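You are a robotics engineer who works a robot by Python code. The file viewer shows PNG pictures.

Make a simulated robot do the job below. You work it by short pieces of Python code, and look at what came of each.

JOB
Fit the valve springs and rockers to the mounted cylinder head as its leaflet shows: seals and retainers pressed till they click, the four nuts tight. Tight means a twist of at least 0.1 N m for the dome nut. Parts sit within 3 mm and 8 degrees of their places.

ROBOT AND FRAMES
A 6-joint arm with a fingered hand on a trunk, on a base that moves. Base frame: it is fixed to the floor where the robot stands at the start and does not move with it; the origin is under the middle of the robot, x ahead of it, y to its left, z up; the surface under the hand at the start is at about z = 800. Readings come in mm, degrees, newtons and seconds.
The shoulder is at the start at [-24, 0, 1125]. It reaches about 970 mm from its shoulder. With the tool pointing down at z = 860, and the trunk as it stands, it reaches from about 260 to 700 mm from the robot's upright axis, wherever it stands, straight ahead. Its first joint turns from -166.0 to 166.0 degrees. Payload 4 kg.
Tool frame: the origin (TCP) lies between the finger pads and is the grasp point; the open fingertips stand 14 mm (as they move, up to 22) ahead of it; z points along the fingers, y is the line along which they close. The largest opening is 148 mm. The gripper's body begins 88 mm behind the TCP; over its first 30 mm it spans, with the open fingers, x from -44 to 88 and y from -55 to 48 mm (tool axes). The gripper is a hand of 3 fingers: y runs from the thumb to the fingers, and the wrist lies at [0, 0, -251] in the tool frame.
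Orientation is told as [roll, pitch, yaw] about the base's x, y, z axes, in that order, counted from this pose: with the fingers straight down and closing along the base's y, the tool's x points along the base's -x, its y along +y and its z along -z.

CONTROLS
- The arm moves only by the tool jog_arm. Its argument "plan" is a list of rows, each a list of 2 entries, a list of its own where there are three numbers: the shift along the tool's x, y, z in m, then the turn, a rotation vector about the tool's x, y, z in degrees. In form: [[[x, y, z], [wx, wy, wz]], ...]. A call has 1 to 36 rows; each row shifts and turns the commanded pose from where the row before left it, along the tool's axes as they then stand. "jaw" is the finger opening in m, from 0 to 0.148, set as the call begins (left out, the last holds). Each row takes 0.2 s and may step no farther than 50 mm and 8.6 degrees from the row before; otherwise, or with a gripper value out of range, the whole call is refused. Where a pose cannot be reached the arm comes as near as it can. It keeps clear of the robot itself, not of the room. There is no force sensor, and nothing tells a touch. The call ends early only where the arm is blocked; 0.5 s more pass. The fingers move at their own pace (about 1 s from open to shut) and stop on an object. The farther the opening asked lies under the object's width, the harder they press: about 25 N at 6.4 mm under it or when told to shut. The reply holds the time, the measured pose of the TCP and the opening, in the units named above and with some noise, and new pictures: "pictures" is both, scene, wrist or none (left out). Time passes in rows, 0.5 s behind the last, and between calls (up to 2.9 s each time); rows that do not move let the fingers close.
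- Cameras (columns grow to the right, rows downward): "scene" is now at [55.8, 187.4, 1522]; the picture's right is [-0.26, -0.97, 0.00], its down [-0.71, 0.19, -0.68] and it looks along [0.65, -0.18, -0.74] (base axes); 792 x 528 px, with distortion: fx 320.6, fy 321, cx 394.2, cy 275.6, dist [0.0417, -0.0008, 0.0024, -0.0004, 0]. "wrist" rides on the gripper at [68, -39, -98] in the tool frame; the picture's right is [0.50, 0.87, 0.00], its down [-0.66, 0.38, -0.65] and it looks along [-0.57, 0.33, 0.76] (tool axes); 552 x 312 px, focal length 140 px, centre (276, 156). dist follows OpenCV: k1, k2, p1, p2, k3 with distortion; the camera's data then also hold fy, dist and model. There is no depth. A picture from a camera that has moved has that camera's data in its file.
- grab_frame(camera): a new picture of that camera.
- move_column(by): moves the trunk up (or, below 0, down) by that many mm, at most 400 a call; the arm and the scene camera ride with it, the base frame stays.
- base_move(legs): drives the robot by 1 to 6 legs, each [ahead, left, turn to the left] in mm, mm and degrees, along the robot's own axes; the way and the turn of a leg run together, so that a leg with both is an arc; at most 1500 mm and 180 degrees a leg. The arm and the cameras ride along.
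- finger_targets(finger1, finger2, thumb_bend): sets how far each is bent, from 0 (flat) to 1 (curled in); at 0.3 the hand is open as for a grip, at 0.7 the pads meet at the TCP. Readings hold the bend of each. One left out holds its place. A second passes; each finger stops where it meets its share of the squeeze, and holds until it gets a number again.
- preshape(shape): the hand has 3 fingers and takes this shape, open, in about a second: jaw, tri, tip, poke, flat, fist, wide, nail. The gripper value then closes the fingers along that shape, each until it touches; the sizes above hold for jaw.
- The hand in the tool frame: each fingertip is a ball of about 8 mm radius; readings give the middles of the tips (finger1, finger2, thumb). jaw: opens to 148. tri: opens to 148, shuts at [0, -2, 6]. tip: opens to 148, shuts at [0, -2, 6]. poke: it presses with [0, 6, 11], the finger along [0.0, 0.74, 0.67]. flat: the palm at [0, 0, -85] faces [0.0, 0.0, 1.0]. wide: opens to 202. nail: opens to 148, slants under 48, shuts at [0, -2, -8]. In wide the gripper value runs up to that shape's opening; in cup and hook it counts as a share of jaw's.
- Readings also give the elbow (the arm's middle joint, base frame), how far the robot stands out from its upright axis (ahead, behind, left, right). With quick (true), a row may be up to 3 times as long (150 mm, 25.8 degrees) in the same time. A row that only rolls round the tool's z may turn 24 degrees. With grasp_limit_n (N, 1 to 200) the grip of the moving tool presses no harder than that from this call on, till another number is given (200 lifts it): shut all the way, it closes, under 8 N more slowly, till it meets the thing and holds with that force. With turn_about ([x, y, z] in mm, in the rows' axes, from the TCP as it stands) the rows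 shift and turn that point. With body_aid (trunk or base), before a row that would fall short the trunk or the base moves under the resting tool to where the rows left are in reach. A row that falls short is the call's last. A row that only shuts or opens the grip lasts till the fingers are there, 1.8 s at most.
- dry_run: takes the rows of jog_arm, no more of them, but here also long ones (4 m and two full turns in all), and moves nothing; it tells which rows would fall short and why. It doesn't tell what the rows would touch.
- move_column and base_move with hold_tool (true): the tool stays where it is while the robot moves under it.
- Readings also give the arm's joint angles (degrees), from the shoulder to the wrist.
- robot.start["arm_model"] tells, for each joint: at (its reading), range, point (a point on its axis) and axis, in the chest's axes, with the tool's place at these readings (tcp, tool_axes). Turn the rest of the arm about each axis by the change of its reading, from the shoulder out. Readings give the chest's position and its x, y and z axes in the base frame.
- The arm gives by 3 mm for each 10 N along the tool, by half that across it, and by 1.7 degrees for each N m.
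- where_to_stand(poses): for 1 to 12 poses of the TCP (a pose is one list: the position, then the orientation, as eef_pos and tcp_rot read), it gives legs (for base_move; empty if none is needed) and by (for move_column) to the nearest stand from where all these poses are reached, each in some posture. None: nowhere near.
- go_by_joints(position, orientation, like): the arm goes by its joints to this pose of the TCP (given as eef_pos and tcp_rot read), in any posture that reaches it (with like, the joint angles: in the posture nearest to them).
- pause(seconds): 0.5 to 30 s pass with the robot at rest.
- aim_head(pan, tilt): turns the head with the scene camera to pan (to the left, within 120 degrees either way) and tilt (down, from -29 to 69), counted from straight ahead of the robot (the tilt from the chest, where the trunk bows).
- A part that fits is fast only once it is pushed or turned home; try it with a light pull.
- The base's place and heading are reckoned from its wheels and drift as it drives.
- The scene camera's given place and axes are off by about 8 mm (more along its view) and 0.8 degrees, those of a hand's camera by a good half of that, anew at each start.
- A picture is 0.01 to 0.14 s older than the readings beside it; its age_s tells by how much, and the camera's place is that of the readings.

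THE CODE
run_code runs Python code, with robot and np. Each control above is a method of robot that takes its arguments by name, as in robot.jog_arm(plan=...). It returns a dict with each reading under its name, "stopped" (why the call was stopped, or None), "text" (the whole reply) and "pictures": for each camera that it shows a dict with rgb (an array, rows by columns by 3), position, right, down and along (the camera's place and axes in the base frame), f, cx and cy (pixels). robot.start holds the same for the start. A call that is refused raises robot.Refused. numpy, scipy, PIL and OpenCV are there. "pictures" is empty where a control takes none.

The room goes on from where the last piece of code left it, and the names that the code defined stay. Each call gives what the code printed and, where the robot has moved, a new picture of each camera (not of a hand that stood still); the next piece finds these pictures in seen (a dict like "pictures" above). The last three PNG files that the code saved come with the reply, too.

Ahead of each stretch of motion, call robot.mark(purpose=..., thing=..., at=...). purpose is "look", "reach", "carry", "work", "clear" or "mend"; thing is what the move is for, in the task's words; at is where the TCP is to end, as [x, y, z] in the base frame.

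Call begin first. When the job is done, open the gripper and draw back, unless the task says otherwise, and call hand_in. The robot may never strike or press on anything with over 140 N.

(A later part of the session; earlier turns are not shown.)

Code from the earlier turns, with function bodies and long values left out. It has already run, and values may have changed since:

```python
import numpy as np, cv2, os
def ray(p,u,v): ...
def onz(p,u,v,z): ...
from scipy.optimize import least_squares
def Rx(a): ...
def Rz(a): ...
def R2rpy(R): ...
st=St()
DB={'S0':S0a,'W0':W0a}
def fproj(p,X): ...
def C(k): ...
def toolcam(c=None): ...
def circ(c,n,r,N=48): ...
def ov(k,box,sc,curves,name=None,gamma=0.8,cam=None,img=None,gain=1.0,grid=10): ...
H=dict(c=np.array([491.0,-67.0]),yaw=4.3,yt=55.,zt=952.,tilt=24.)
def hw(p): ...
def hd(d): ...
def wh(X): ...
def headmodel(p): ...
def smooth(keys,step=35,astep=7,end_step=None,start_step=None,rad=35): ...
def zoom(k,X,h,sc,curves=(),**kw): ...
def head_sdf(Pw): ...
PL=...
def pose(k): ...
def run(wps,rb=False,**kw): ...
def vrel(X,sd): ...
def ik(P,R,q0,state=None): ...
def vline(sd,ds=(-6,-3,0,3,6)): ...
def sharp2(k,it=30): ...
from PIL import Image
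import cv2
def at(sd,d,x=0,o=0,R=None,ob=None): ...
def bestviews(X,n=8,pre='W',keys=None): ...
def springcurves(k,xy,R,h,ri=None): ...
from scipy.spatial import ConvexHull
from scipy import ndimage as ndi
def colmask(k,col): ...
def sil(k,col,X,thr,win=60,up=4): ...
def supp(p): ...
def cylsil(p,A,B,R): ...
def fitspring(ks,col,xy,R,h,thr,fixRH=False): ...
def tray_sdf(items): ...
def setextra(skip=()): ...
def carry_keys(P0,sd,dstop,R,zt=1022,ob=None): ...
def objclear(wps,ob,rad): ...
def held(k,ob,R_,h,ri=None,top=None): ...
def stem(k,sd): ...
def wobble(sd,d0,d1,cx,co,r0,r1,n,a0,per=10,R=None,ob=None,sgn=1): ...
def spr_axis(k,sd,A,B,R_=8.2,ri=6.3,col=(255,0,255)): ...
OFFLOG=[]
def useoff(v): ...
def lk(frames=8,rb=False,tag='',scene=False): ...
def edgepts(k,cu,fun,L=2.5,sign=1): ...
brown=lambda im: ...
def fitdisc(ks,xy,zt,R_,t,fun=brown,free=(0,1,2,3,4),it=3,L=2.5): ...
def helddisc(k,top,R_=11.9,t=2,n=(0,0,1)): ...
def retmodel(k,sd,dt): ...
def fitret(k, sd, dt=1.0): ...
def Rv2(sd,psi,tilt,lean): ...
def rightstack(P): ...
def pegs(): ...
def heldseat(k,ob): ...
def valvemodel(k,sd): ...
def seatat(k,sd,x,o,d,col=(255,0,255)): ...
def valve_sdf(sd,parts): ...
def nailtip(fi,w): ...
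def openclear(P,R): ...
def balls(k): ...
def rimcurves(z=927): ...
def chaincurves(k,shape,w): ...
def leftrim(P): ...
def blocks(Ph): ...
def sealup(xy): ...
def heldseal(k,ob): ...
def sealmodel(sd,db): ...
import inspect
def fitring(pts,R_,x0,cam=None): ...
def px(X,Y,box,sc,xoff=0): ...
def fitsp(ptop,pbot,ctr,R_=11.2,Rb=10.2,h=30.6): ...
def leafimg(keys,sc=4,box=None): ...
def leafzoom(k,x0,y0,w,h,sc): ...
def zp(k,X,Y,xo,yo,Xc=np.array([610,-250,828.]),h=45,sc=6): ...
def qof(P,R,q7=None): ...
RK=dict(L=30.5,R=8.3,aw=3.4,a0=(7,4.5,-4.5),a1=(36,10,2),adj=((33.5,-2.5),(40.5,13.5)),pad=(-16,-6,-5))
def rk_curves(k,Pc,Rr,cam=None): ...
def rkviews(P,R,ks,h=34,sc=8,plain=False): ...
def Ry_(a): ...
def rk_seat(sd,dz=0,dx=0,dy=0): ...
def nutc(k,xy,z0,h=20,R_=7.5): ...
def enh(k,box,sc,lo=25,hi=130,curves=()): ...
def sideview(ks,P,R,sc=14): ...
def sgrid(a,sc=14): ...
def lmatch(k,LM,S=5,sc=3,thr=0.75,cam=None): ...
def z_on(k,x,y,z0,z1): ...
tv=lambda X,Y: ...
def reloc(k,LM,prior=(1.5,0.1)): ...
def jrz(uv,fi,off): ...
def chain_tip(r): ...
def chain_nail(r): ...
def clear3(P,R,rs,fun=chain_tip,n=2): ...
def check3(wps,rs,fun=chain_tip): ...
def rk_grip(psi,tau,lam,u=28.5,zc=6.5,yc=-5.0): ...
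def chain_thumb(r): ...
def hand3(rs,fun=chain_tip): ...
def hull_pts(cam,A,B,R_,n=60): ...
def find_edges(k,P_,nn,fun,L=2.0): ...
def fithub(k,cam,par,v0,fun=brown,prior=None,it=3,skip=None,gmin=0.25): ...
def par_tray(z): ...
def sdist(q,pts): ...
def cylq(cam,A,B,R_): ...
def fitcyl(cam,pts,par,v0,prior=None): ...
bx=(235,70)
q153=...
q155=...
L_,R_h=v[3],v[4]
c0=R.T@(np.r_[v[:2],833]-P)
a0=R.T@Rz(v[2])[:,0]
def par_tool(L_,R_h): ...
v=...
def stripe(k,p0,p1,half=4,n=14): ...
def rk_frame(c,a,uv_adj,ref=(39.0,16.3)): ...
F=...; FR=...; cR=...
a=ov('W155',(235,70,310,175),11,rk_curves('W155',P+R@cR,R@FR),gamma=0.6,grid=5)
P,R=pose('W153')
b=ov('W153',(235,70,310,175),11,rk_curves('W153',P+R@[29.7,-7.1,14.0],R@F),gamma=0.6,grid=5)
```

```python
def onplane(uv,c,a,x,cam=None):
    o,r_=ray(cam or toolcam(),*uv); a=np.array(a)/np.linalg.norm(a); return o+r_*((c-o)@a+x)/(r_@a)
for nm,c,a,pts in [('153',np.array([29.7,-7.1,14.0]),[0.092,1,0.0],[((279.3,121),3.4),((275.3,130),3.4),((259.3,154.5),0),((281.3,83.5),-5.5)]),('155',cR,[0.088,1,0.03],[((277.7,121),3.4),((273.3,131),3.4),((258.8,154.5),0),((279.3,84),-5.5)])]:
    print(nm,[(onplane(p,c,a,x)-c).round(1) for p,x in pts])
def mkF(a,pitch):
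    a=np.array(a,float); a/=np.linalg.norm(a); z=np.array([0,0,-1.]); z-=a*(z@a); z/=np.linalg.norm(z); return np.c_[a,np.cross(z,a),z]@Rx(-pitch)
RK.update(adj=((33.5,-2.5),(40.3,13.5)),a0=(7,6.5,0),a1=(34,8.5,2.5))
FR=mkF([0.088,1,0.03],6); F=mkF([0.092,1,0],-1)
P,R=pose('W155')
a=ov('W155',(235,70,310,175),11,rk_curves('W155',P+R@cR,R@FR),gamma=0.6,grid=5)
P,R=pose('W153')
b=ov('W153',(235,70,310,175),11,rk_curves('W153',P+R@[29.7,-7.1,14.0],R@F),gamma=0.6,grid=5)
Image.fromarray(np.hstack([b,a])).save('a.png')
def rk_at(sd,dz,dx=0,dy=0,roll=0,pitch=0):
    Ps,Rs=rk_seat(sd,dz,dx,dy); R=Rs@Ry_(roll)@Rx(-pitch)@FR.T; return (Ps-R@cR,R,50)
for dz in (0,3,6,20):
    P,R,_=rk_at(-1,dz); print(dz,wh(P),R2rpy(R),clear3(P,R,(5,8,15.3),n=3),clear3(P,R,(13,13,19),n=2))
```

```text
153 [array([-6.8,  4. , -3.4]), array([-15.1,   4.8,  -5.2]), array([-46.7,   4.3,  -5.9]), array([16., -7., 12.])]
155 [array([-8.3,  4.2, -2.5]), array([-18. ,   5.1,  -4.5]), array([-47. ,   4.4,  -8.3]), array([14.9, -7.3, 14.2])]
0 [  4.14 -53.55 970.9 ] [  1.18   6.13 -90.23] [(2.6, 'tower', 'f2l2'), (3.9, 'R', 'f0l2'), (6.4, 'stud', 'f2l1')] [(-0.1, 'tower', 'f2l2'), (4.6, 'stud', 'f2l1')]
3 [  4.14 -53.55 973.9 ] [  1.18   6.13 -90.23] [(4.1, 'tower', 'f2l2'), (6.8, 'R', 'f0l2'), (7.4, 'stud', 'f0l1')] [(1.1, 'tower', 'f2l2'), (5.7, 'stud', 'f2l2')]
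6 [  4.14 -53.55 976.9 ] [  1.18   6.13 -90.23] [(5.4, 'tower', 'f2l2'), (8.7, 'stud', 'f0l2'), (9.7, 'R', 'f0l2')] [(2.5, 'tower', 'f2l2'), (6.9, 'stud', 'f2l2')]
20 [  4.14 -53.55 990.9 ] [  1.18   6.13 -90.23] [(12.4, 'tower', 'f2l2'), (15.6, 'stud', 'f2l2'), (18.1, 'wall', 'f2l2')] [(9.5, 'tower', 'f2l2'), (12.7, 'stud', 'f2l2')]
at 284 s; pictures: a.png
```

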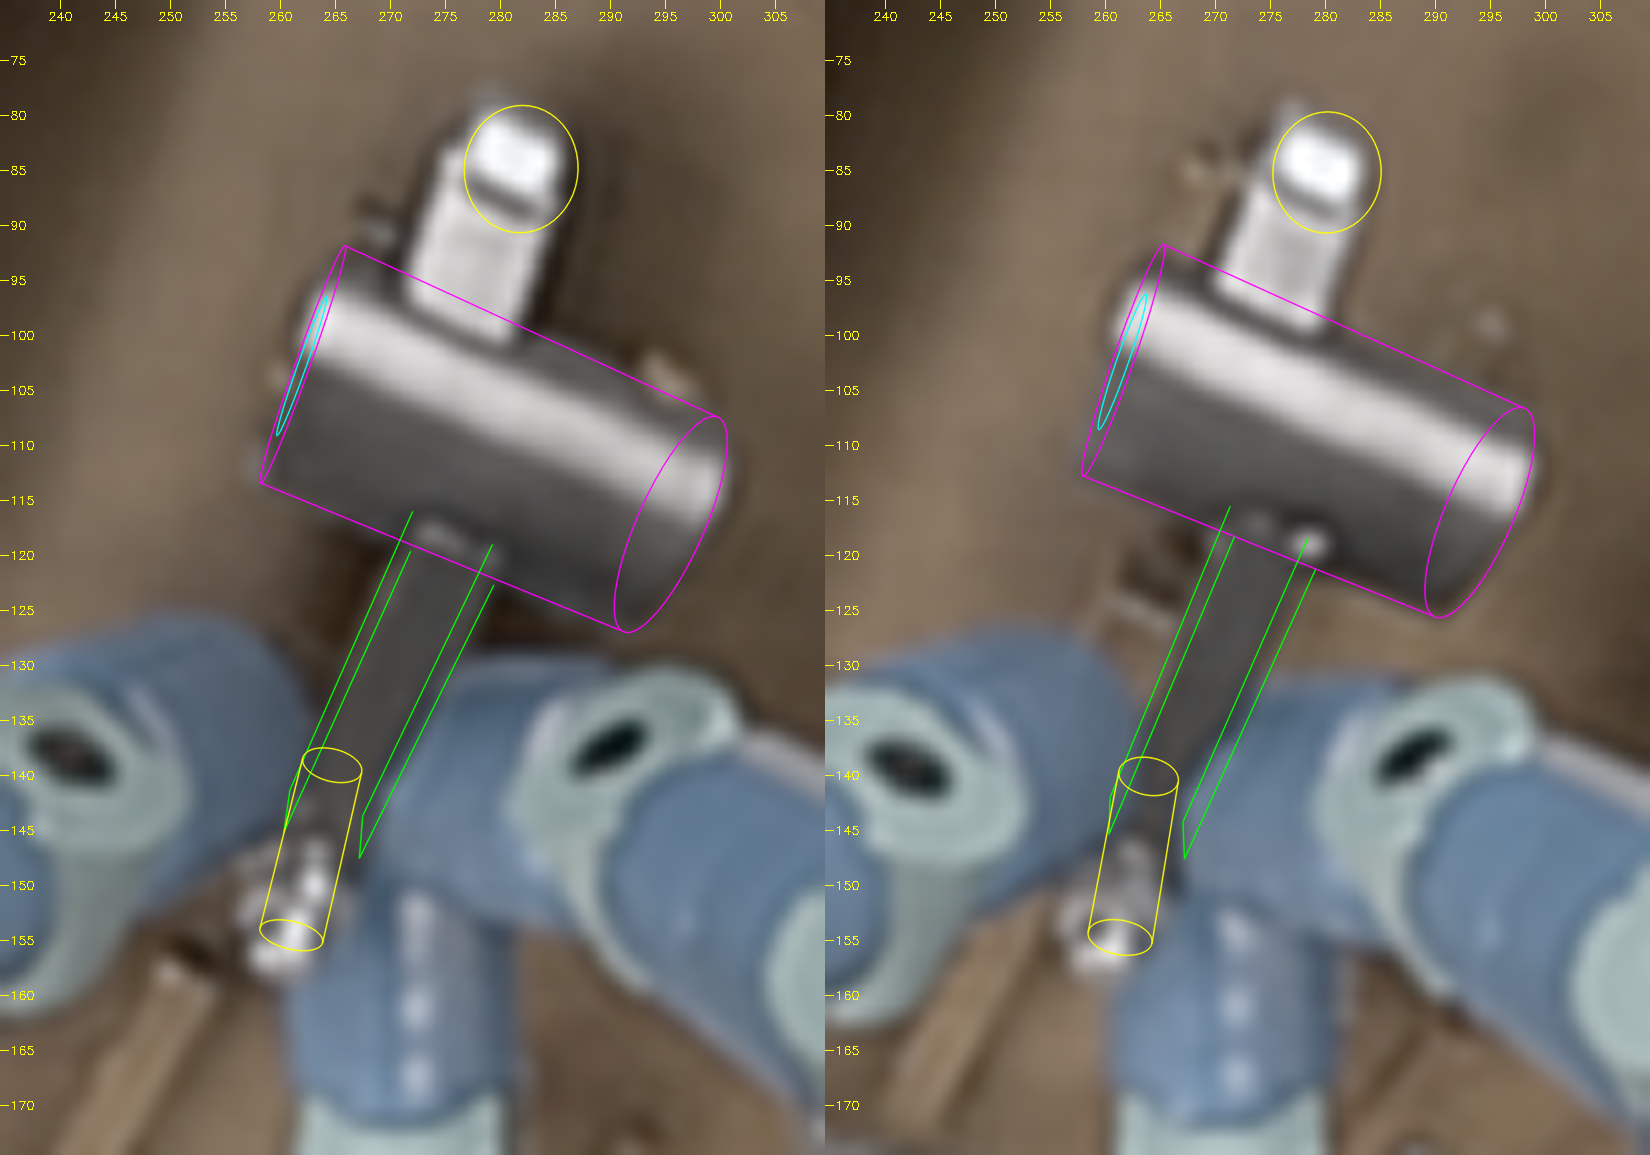

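```python
useoff([1.2,-1.5,2.0])
A,RA_,_=rk_at(-1,22); B=rk_at(-1,48)[0]
robot.mark(purpose='carry',thing='rocker',at=[float(v) for v in rk_at(-1,1)[0]])
keys=[(np.array([585,-262,935.]),None),(np.array([520,-170,1025.]),RA_),(B,RA_),(A,RA_)]
wps=smooth(keys,32,6,end_step=7,start_step=12); check3(wps,(5,8,15.3))
print(min(min(float(v.min()) for v in head_sdf(p+(np.array([[x,y,z] for x in (-15,15) for y in (-9,9) for z in (-9,)]+[[-6,20,-12],[0,-33,-4]])@FR.T+cR)@R_.T).values()) for p,R_,_ in wps))
r=run(wps)
k=lk(frames=10,tag='R rocker above',scene=True)
P,R=pose(k); print('hub in head',wh(P+R@cR))
Image.fromarray(np.hstack([ov(k,(225,45,335,175),8,rk_curves(k,P+R@cR,R@FR)+[(c_,(0,255,255)) for c_ in headmodel(C(k))],gamma=0.7,grid=10),ov(k,(225,45,335,175),8,[],gamma=0.7)])).save('a.png')
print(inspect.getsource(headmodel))
```

```text
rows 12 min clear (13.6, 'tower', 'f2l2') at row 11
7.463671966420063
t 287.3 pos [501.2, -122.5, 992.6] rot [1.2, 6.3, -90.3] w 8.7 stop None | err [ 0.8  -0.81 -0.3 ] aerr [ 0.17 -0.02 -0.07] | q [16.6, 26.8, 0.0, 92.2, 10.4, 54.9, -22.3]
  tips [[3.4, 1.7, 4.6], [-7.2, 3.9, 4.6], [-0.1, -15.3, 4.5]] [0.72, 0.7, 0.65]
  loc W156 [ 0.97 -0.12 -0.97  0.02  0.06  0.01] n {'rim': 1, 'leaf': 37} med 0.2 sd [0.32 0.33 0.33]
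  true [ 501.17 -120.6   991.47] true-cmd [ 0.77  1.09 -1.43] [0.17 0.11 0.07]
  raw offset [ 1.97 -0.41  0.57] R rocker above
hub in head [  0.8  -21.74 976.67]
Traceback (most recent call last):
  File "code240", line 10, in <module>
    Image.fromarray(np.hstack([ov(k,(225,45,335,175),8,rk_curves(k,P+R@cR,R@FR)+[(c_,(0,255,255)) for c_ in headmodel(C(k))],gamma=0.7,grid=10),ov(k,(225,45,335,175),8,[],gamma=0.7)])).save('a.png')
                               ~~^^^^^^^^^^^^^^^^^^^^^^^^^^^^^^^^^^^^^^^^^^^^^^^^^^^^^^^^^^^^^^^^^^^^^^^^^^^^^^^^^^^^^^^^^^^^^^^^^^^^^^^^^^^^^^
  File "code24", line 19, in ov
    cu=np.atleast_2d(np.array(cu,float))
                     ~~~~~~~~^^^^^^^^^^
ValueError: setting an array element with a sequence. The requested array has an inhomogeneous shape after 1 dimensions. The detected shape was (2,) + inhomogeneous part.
at 287 s; pictures: scene, wrist
```

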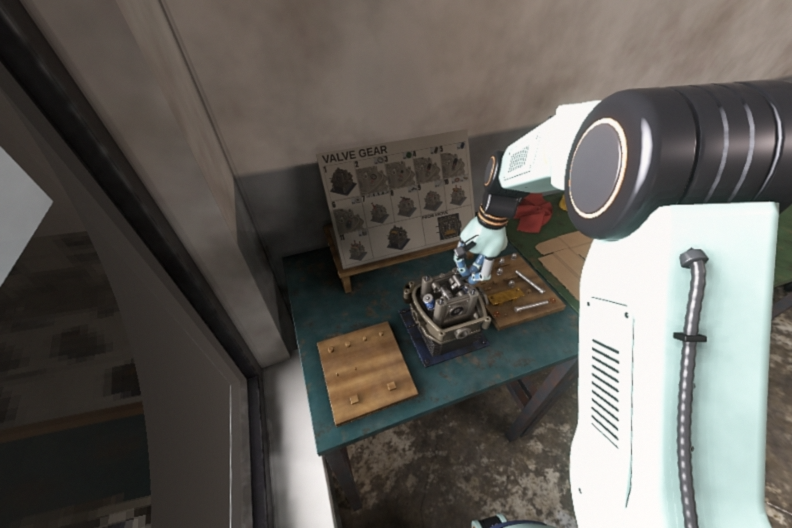

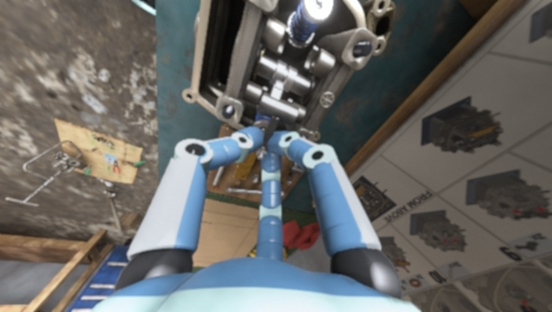

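```python
def bosses(k,col=(0,255,255)):
    out=[]
    for sy in (-1,1):
        for sx in (-1,1):
            out.append((circ(hw([sx*H['bx'],sy*H['by'],H['bz']]),hd([1,0,0]),8.5),col))
            for dy in (-8.5,8.5): out.append((hw(np.array([[sx*H['bx'],sy*H['by']+dy,H['bz']],[sx*30.5,sy*H['by']+dy,H['bz']]])),col))
    for sx in (-1,1):
        for sy in (-1,1): out.append((circ(hw([sx*H['sx'],sy*H['sy'],H['zstud']]),[0,0,1],4),col))
    return out
Image.fromarray(np.hstack([ov(k,(215,5,345,175),6,rk_curves(k,P+R@cR,R@FR)+bosses(k),gamma=0.7,grid=10),ov(k,(215,5,345,175),6,[],gamma=0.7)])).save('a.png')
```

```text
at 287 s; pictures: a.png
```

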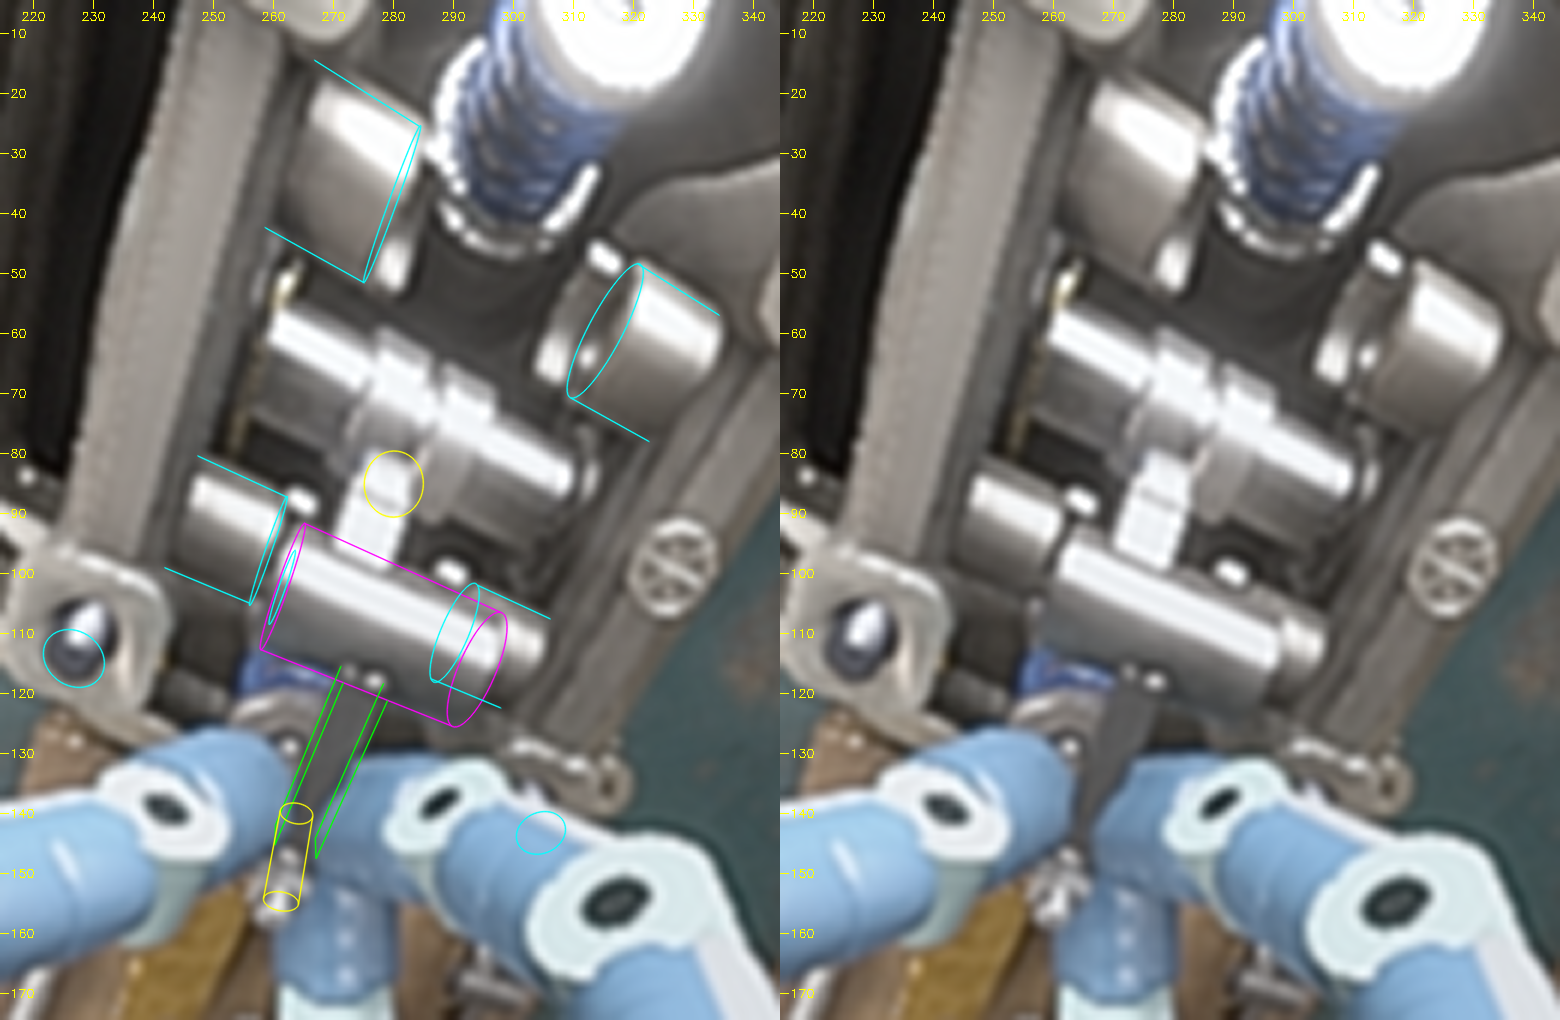

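```python
Image.fromarray(np.vstack([ov(k,(240,78,312,130),15,rk_curves(k,P+R@cR,R@FR)[:5]+bosses(k),gamma=0.8,grid=5),ov(k,(240,78,312,130),15,[],gamma=0.8,grid=5)])).save('a.png')
Image.fromarray(np.vstack([ov(k,(255,10,340,82),11,bosses(k),gamma=0.8,grid=5),ov(k,(255,10,340,82),11,[],gamma=0.8,grid=5)])).save('b.png')
sk='S'+k[1:]
Image.fromarray(zoom(sk,hw([0,-25,970]),26,16,rk_curves(sk,P+R@cR,R@FR)[:5]+bosses(sk),gamma=0.8)).save('c.png')
```

```text
at 287 s; pictures: a.png, b.png, c.png
```

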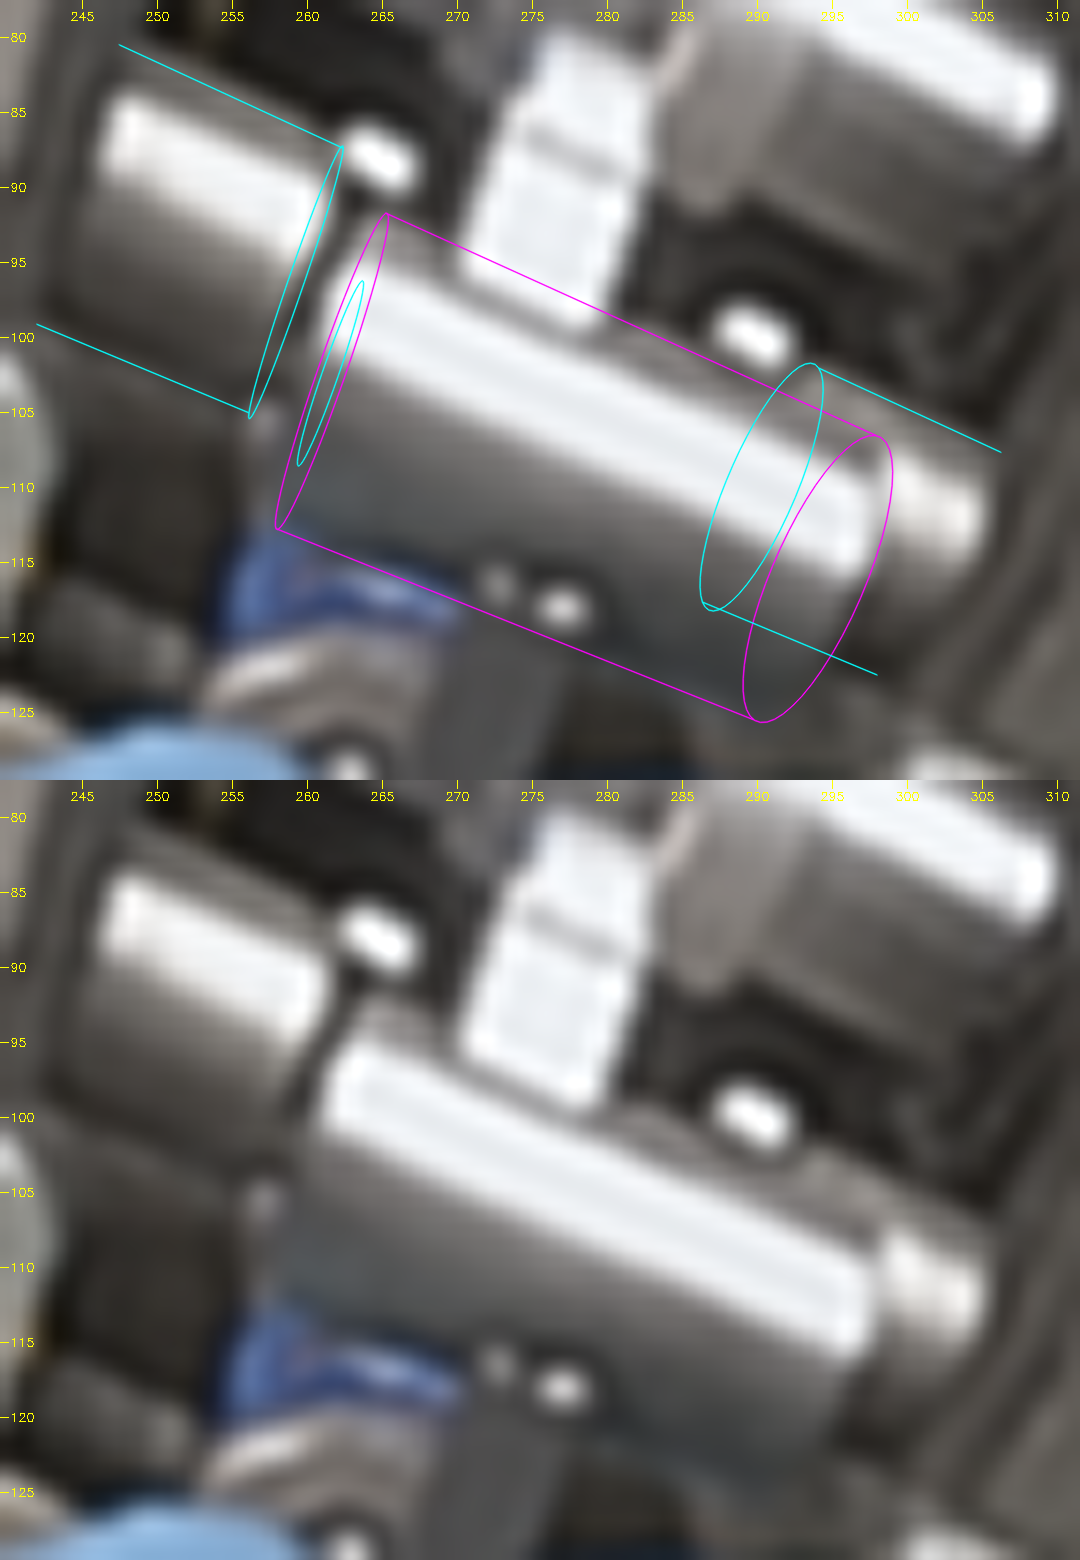

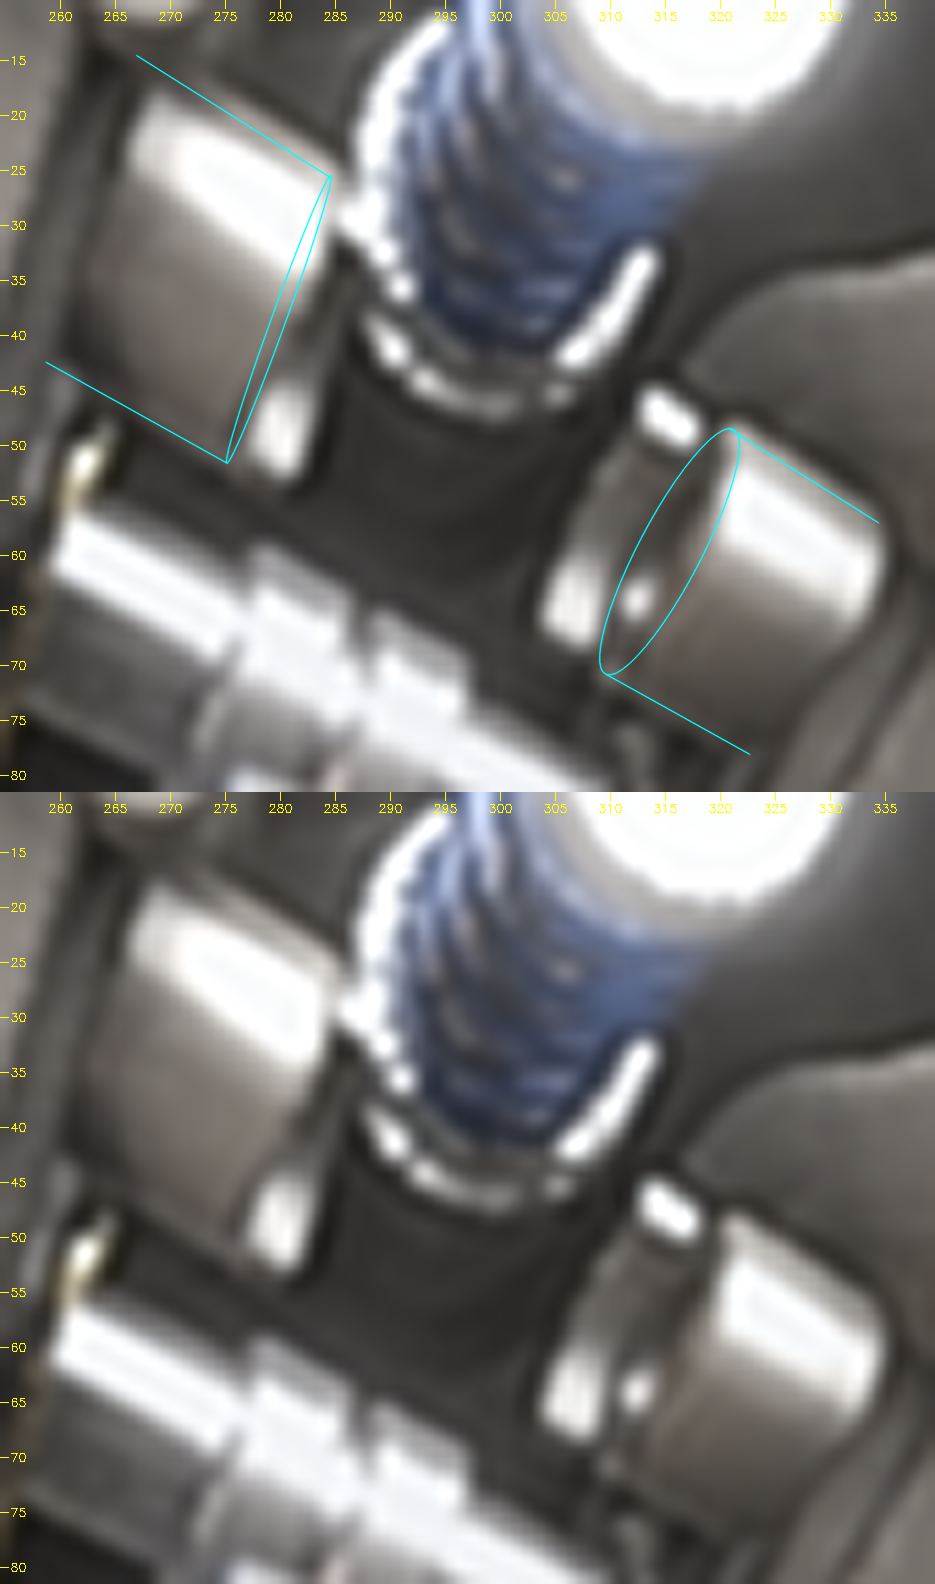

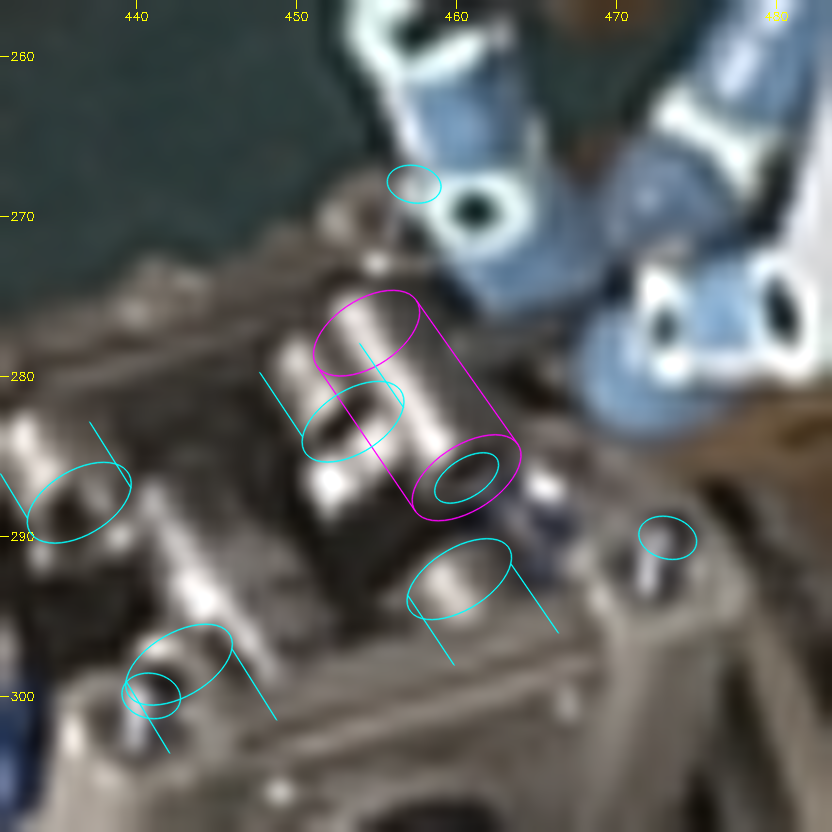

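```python
cR=cR+[-0.2,-0.5,0.8]; useoff(OFFLOG[-1][3]); print('hub now',wh(P+R@cR))
r=run([rk_at(-1,dz,0.1,0.1) for dz in (18.5,16.5,14.5,12.5)])
k=lk(frames=8,tag='R rocker in')
P,R=pose(k); print('hub in head',wh(P+R@cR))
Image.fromarray(np.vstack([ov(k,(240,78,312,130),15,rk_curves(k,P+R@cR,R@FR)[:5]+bosses(k),gamma=0.8,grid=5),ov(k,(240,78,312,130),15,[],gamma=0.8,grid=5)])).save('a.png')
```

```text
hub now [  0.31 -21.81 975.85]
t 288.4 pos [501.3, -123.4, 986.1] rot [1.2, 6.3, -90.3] w 8.7 stop None | err [ 0.32 -1.93  1.87] aerr [ 0.17 -0.02 -0.07] | q [16.7, 27.3, 0.0, 92.6, 10.6, 53.9, -22.6]
  tips [[3.4, 1.7, 4.6], [-7.2, 3.9, 4.6], [-0.1, -15.3, 4.5]] [0.72, 0.7, 0.65]
  loc W157 [0.88 1.49 0.32 0.03 0.02 0.04] n {'rim': 1, 'leaf': 34} med 0.2 sd [0.33 0.34 0.33]
  true [ 501.11 -120.97  984.99] true-cmd [0.13 0.49 0.76] [0.18 0.04 0.06]
  raw offset [2.11 0.08 1.33] R rocker in
hub in head [  0.23 -22.17 969.36]
at 288 s; pictures: scene, wrist, a.png
```

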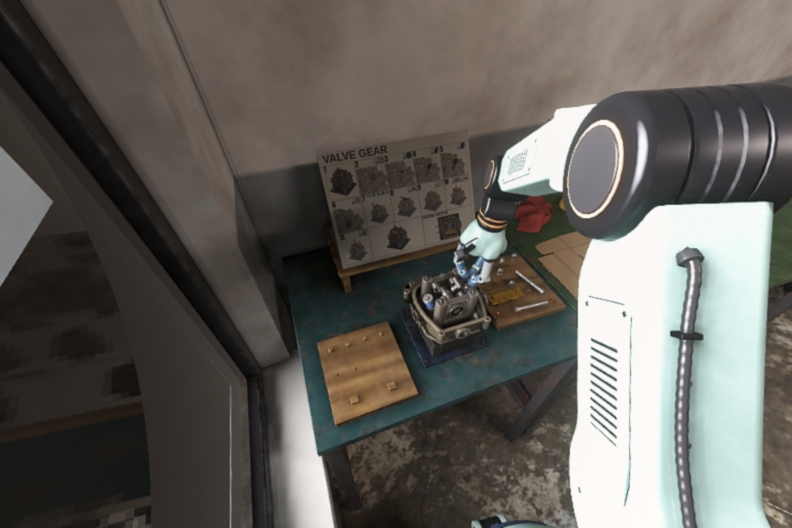

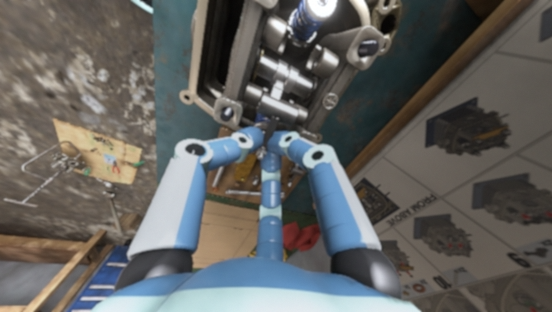

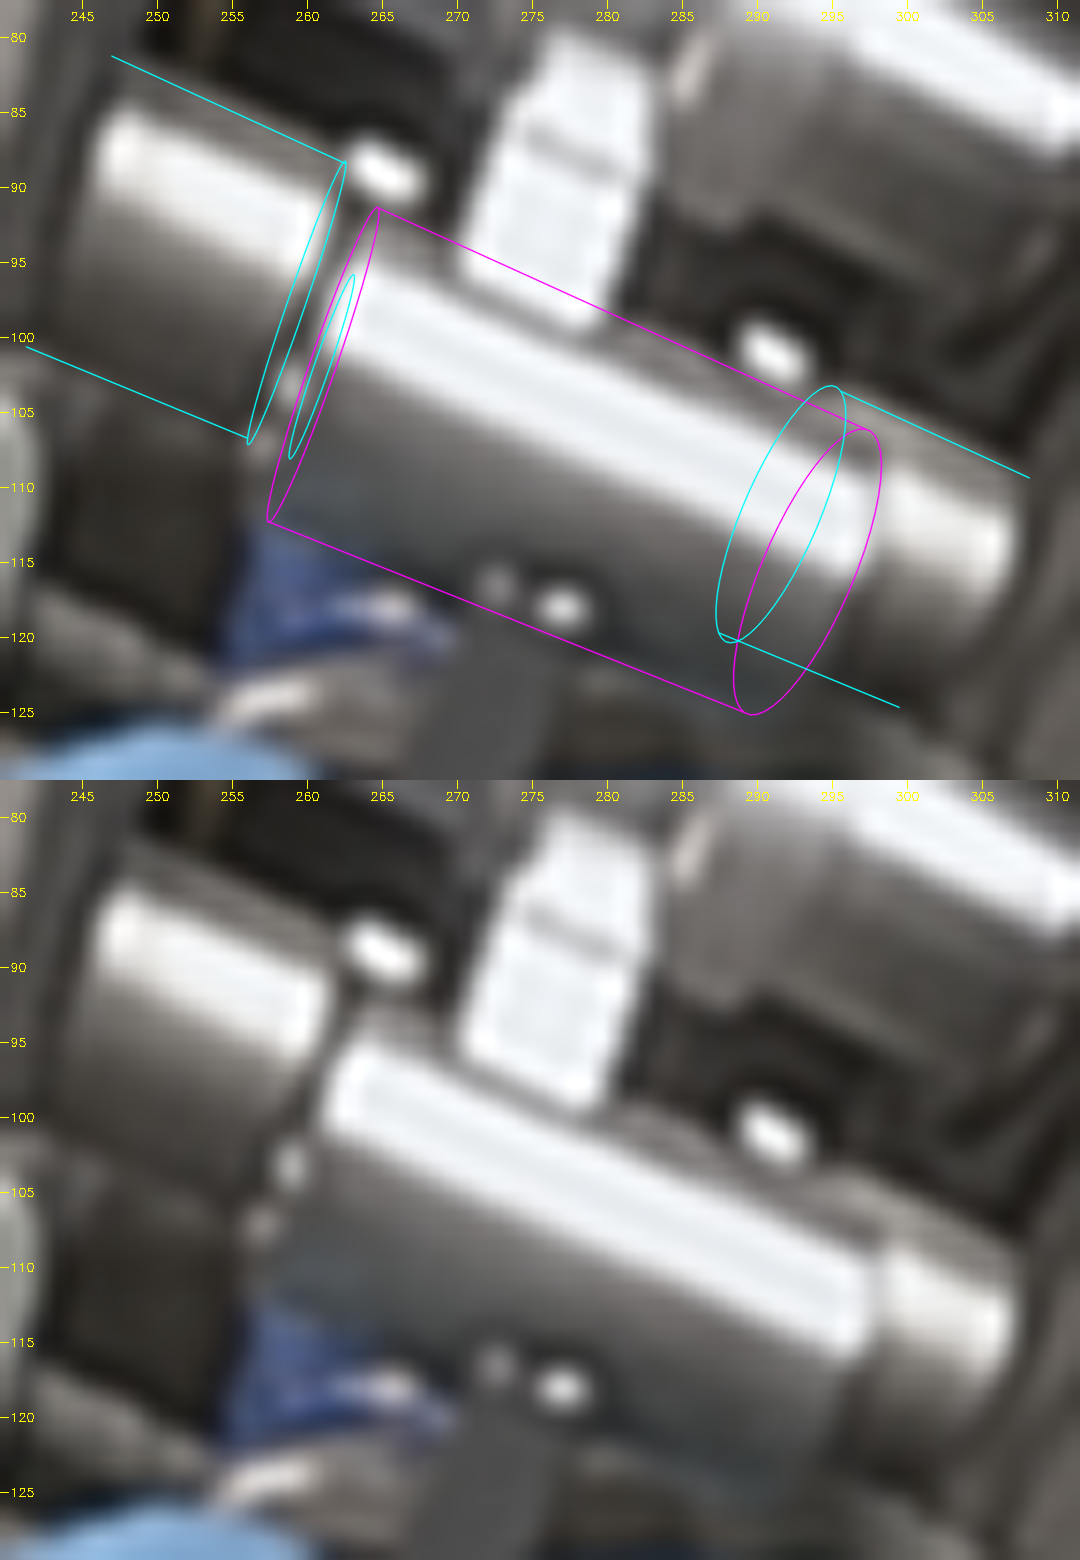

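```python
useoff(OFFLOG[-1][3])
r=run([rk_at(-1,dz,0.15,0.2) for dz in (10.5,7.5,4.5,2.0)])
k=lk(frames=8,tag='R rocker down')
P,R=pose(k); print('hub in head',wh(P+R@cR))
Image.fromarray(np.hstack([ov(k,(235,70,315,170),10,rk_curves(k,P+R@cR,R@FR)+bosses(k),gamma=0.8,grid=5),ov(k,(235,70,315,170),10,[],gamma=0.8,grid=5)])).save('a.png')
```

```text
t 289.5 pos [501.5, -122.9, 976.2] rot [1.1, 6.3, -90.3] w 8.7 stop None | err [ 0.48 -1.53  2.47] aerr [ 0.17  0.08 -0.06] | q [16.7, 28.1, 0.0, 93.0, 10.7, 52.8, -22.8]
  tips [[2.9, 1.9, 3.9], [-4.2, 4.4, 4.0], [-0.1, -15.3, 4.5]] [0.72, 0.71, 0.65]
  loc W158 [ 0.56 -0.33 -1.54  0.04  0.09 -0.  ] n {'rim': 1, 'leaf': 29} med 0.2 sd [0.36 0.34 0.34]
  true [ 500.67 -121.2   974.87] true-cmd [-0.35  0.16  1.15] [0.24 0.05 0.05]
  raw offset [1.76 0.24 2.48] R rocker down
hub in head [ -0.22 -22.35 959.28]
at 290 s; pictures: scene, wrist, a.png
```

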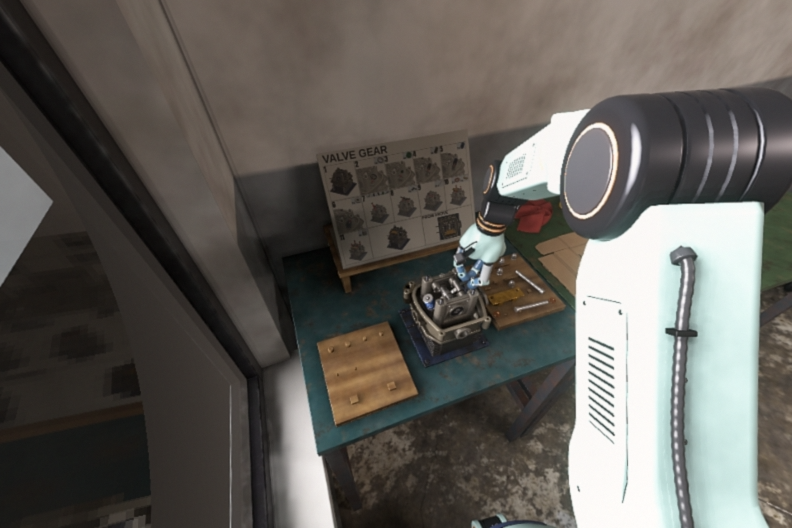

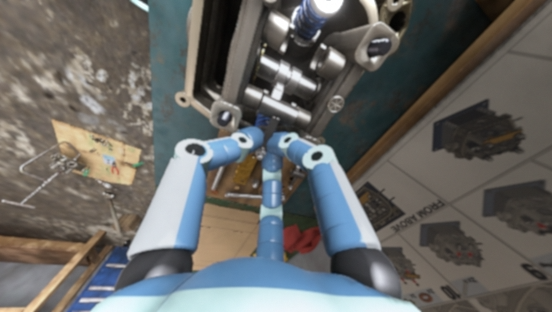

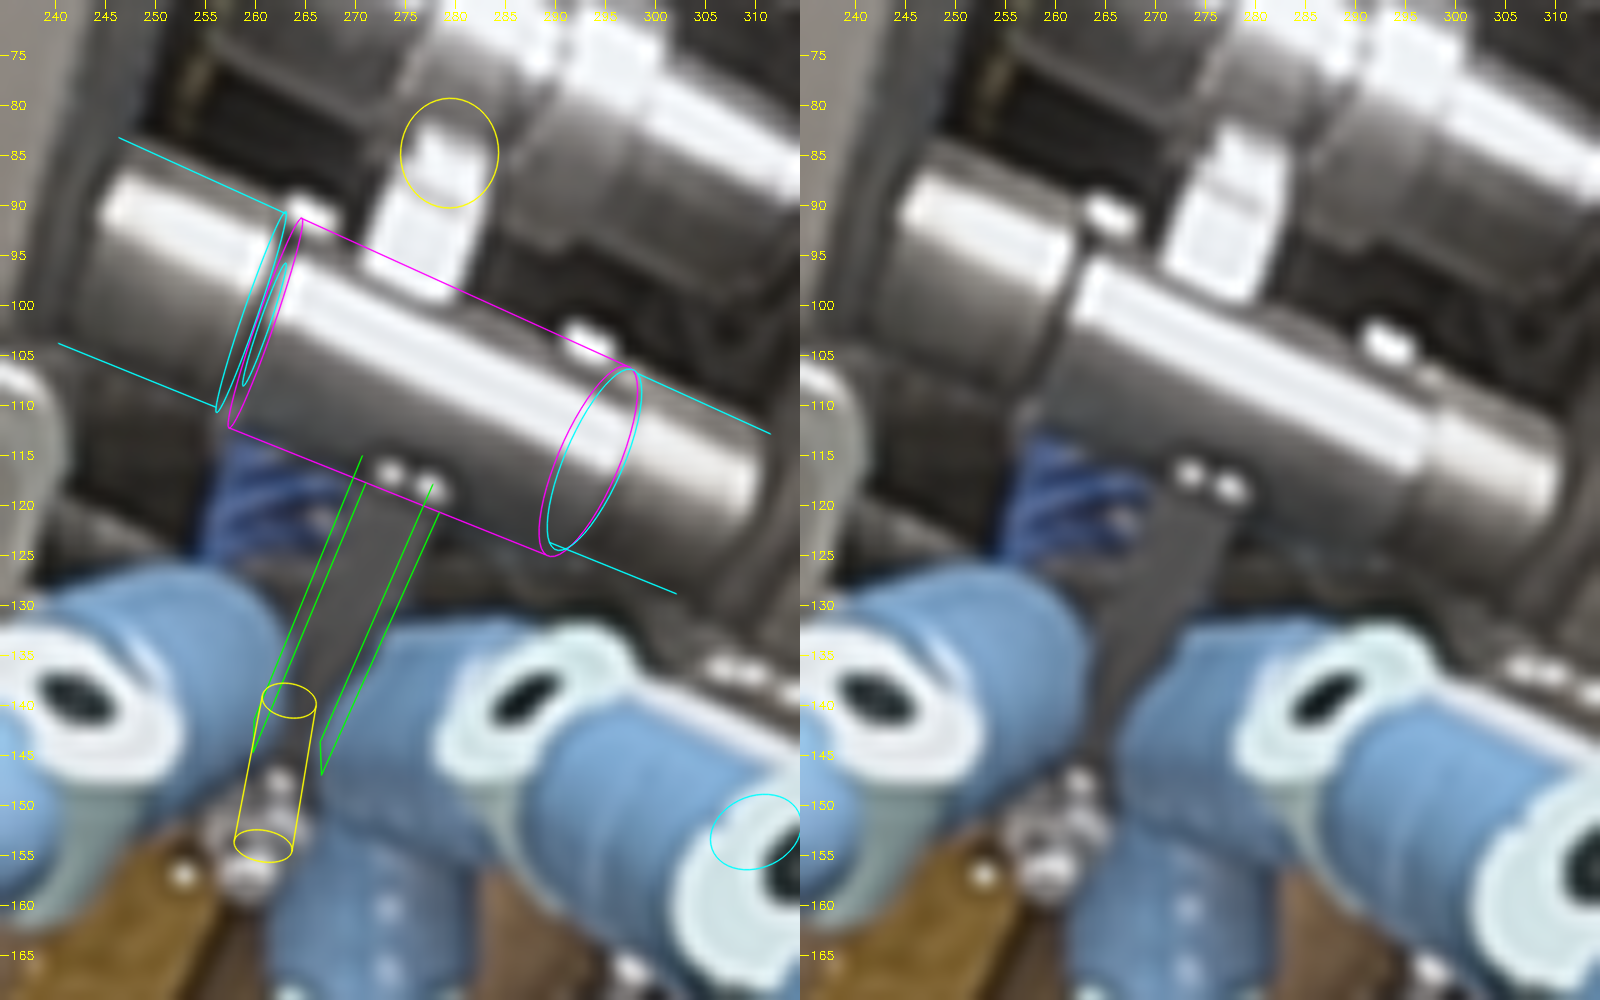

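```python
print(clear3(P,R,(17,17,17),n=3))
robot.mark(purpose='clear',thing='rocker',at=[float(v) for v in st.P+[0,0,30]])
P0,R0_=st.P.copy(),st.R.copy()
r=run([(P0,R0_,50)]*3+[(P0-R0_[:,2]*z,R0_,50) for z in (4,12,26)],jaw=0.018,grasp_limit_n=200)
k=lk(frames=8,tag='R rocker retreat')
Ps,Rs=rk_seat(-1)
Image.fromarray(np.hstack([ov(k,(235,60,315,160),10,rk_curves(k,Ps,Rs)+bosses(k),gamma=0.8,grid=5),ov(k,(235,60,315,160),10,[],gamma=0.8,grid=5)])).save('a.png')
```

```text
[(2.3, 'tower', 'f0l2'), (5.4, 'boss', 'f0l2'), (6.1, 'wall', 'f0l2')]
t 291.8 pos [500.0, -127.5, 1000.6] rot [1.2, 6.3, -90.3] w 16.9 stop None | err [-0.47 -3.36  1.03] aerr [ 0.17 -0.02 -0.07] | q [17.3, 26.1, 0.0, 91.8, 10.4, 55.9, -22.8]
  tips [[14.2, 8.4, 5.8], [-14.9, 7.5, 5.6], [0.0, -17.2, 5.8]] [0.65, 0.65, 0.66]
  loc W159 [-0.29 -0.72 -0.5   0.01  0.04 -0.02] n {'rim': 1, 'leaf': 40} med 0.18 sd [0.29 0.32 0.32]
  true [ 499.68 -125.52  999.99] true-cmd [-0.79 -1.38  0.41] [0.13 0.1  0.01]
  raw offset [ 1.31 -1.3   1.75] R rocker retreat
at 292 s; pictures: scene, wrist, a.png
```

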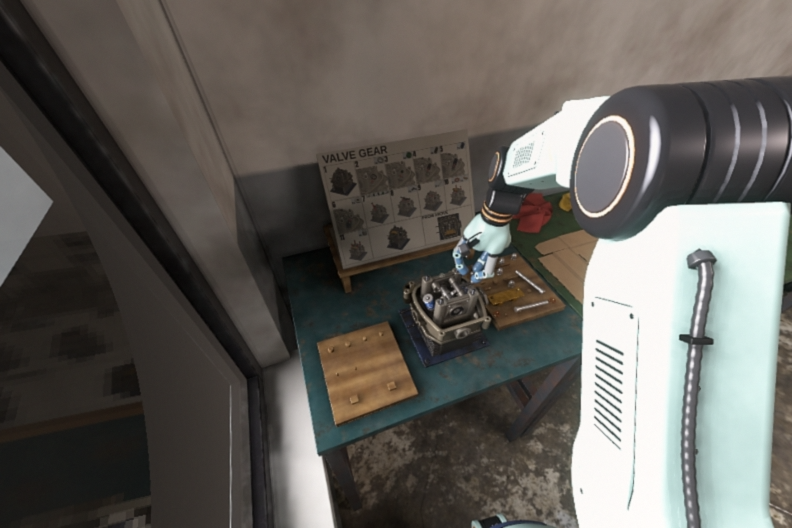

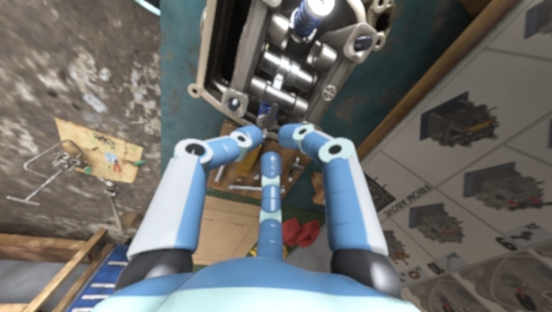

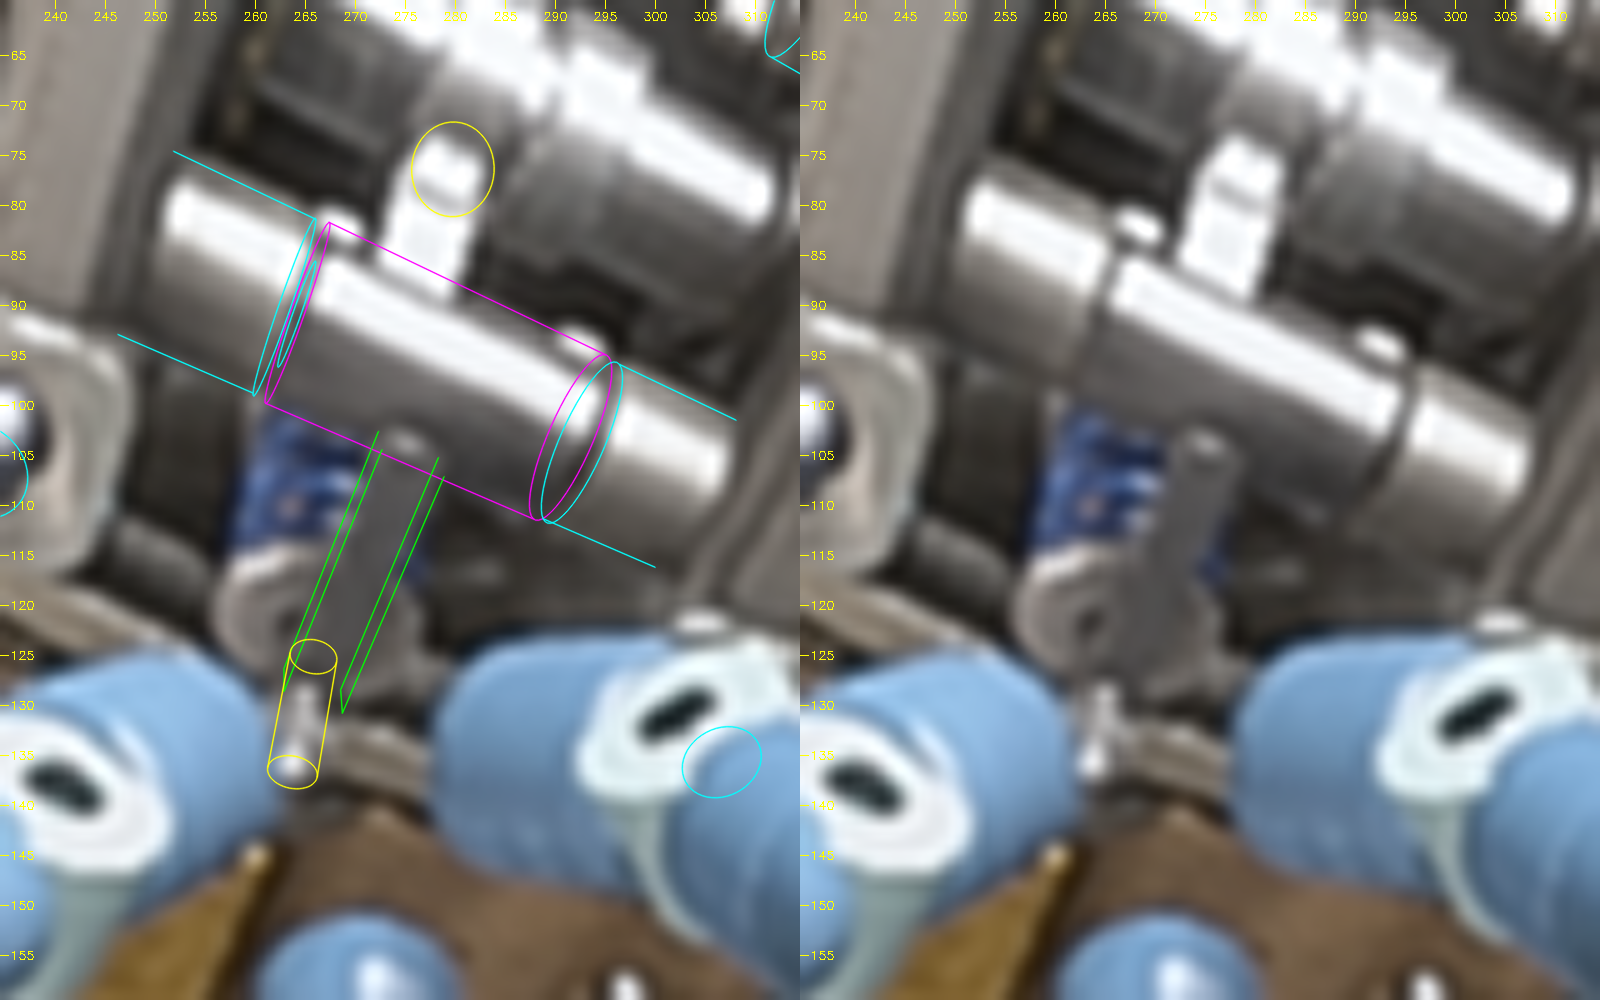

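```python
q=PL['leaf']; Cn=q['O']+q['ex']*q['w']+q['ey']*q['h']; print(Cn)
edge=[np.array([q['O']+q['ey']*q['h'],Cn,q['O']+q['ex']*q['w']])]
ims=[]
for kk in ['W145','W5','W63','S156']:
    h=60 if kk!='S156' else 30
    ims.append(cv2.resize(zoom(kk,Cn+[-10,0,-15],h,8,edge,gamma=0.6),(800,800),interpolation=cv2.INTER_AREA))
Image.fromarray(np.vstack([np.hstack(ims[:2]),np.hstack(ims[2:])])).save('a.png')
```

```text
[ 719.34 -267.75  899.74]
at 292 s; pictures: a.png
```

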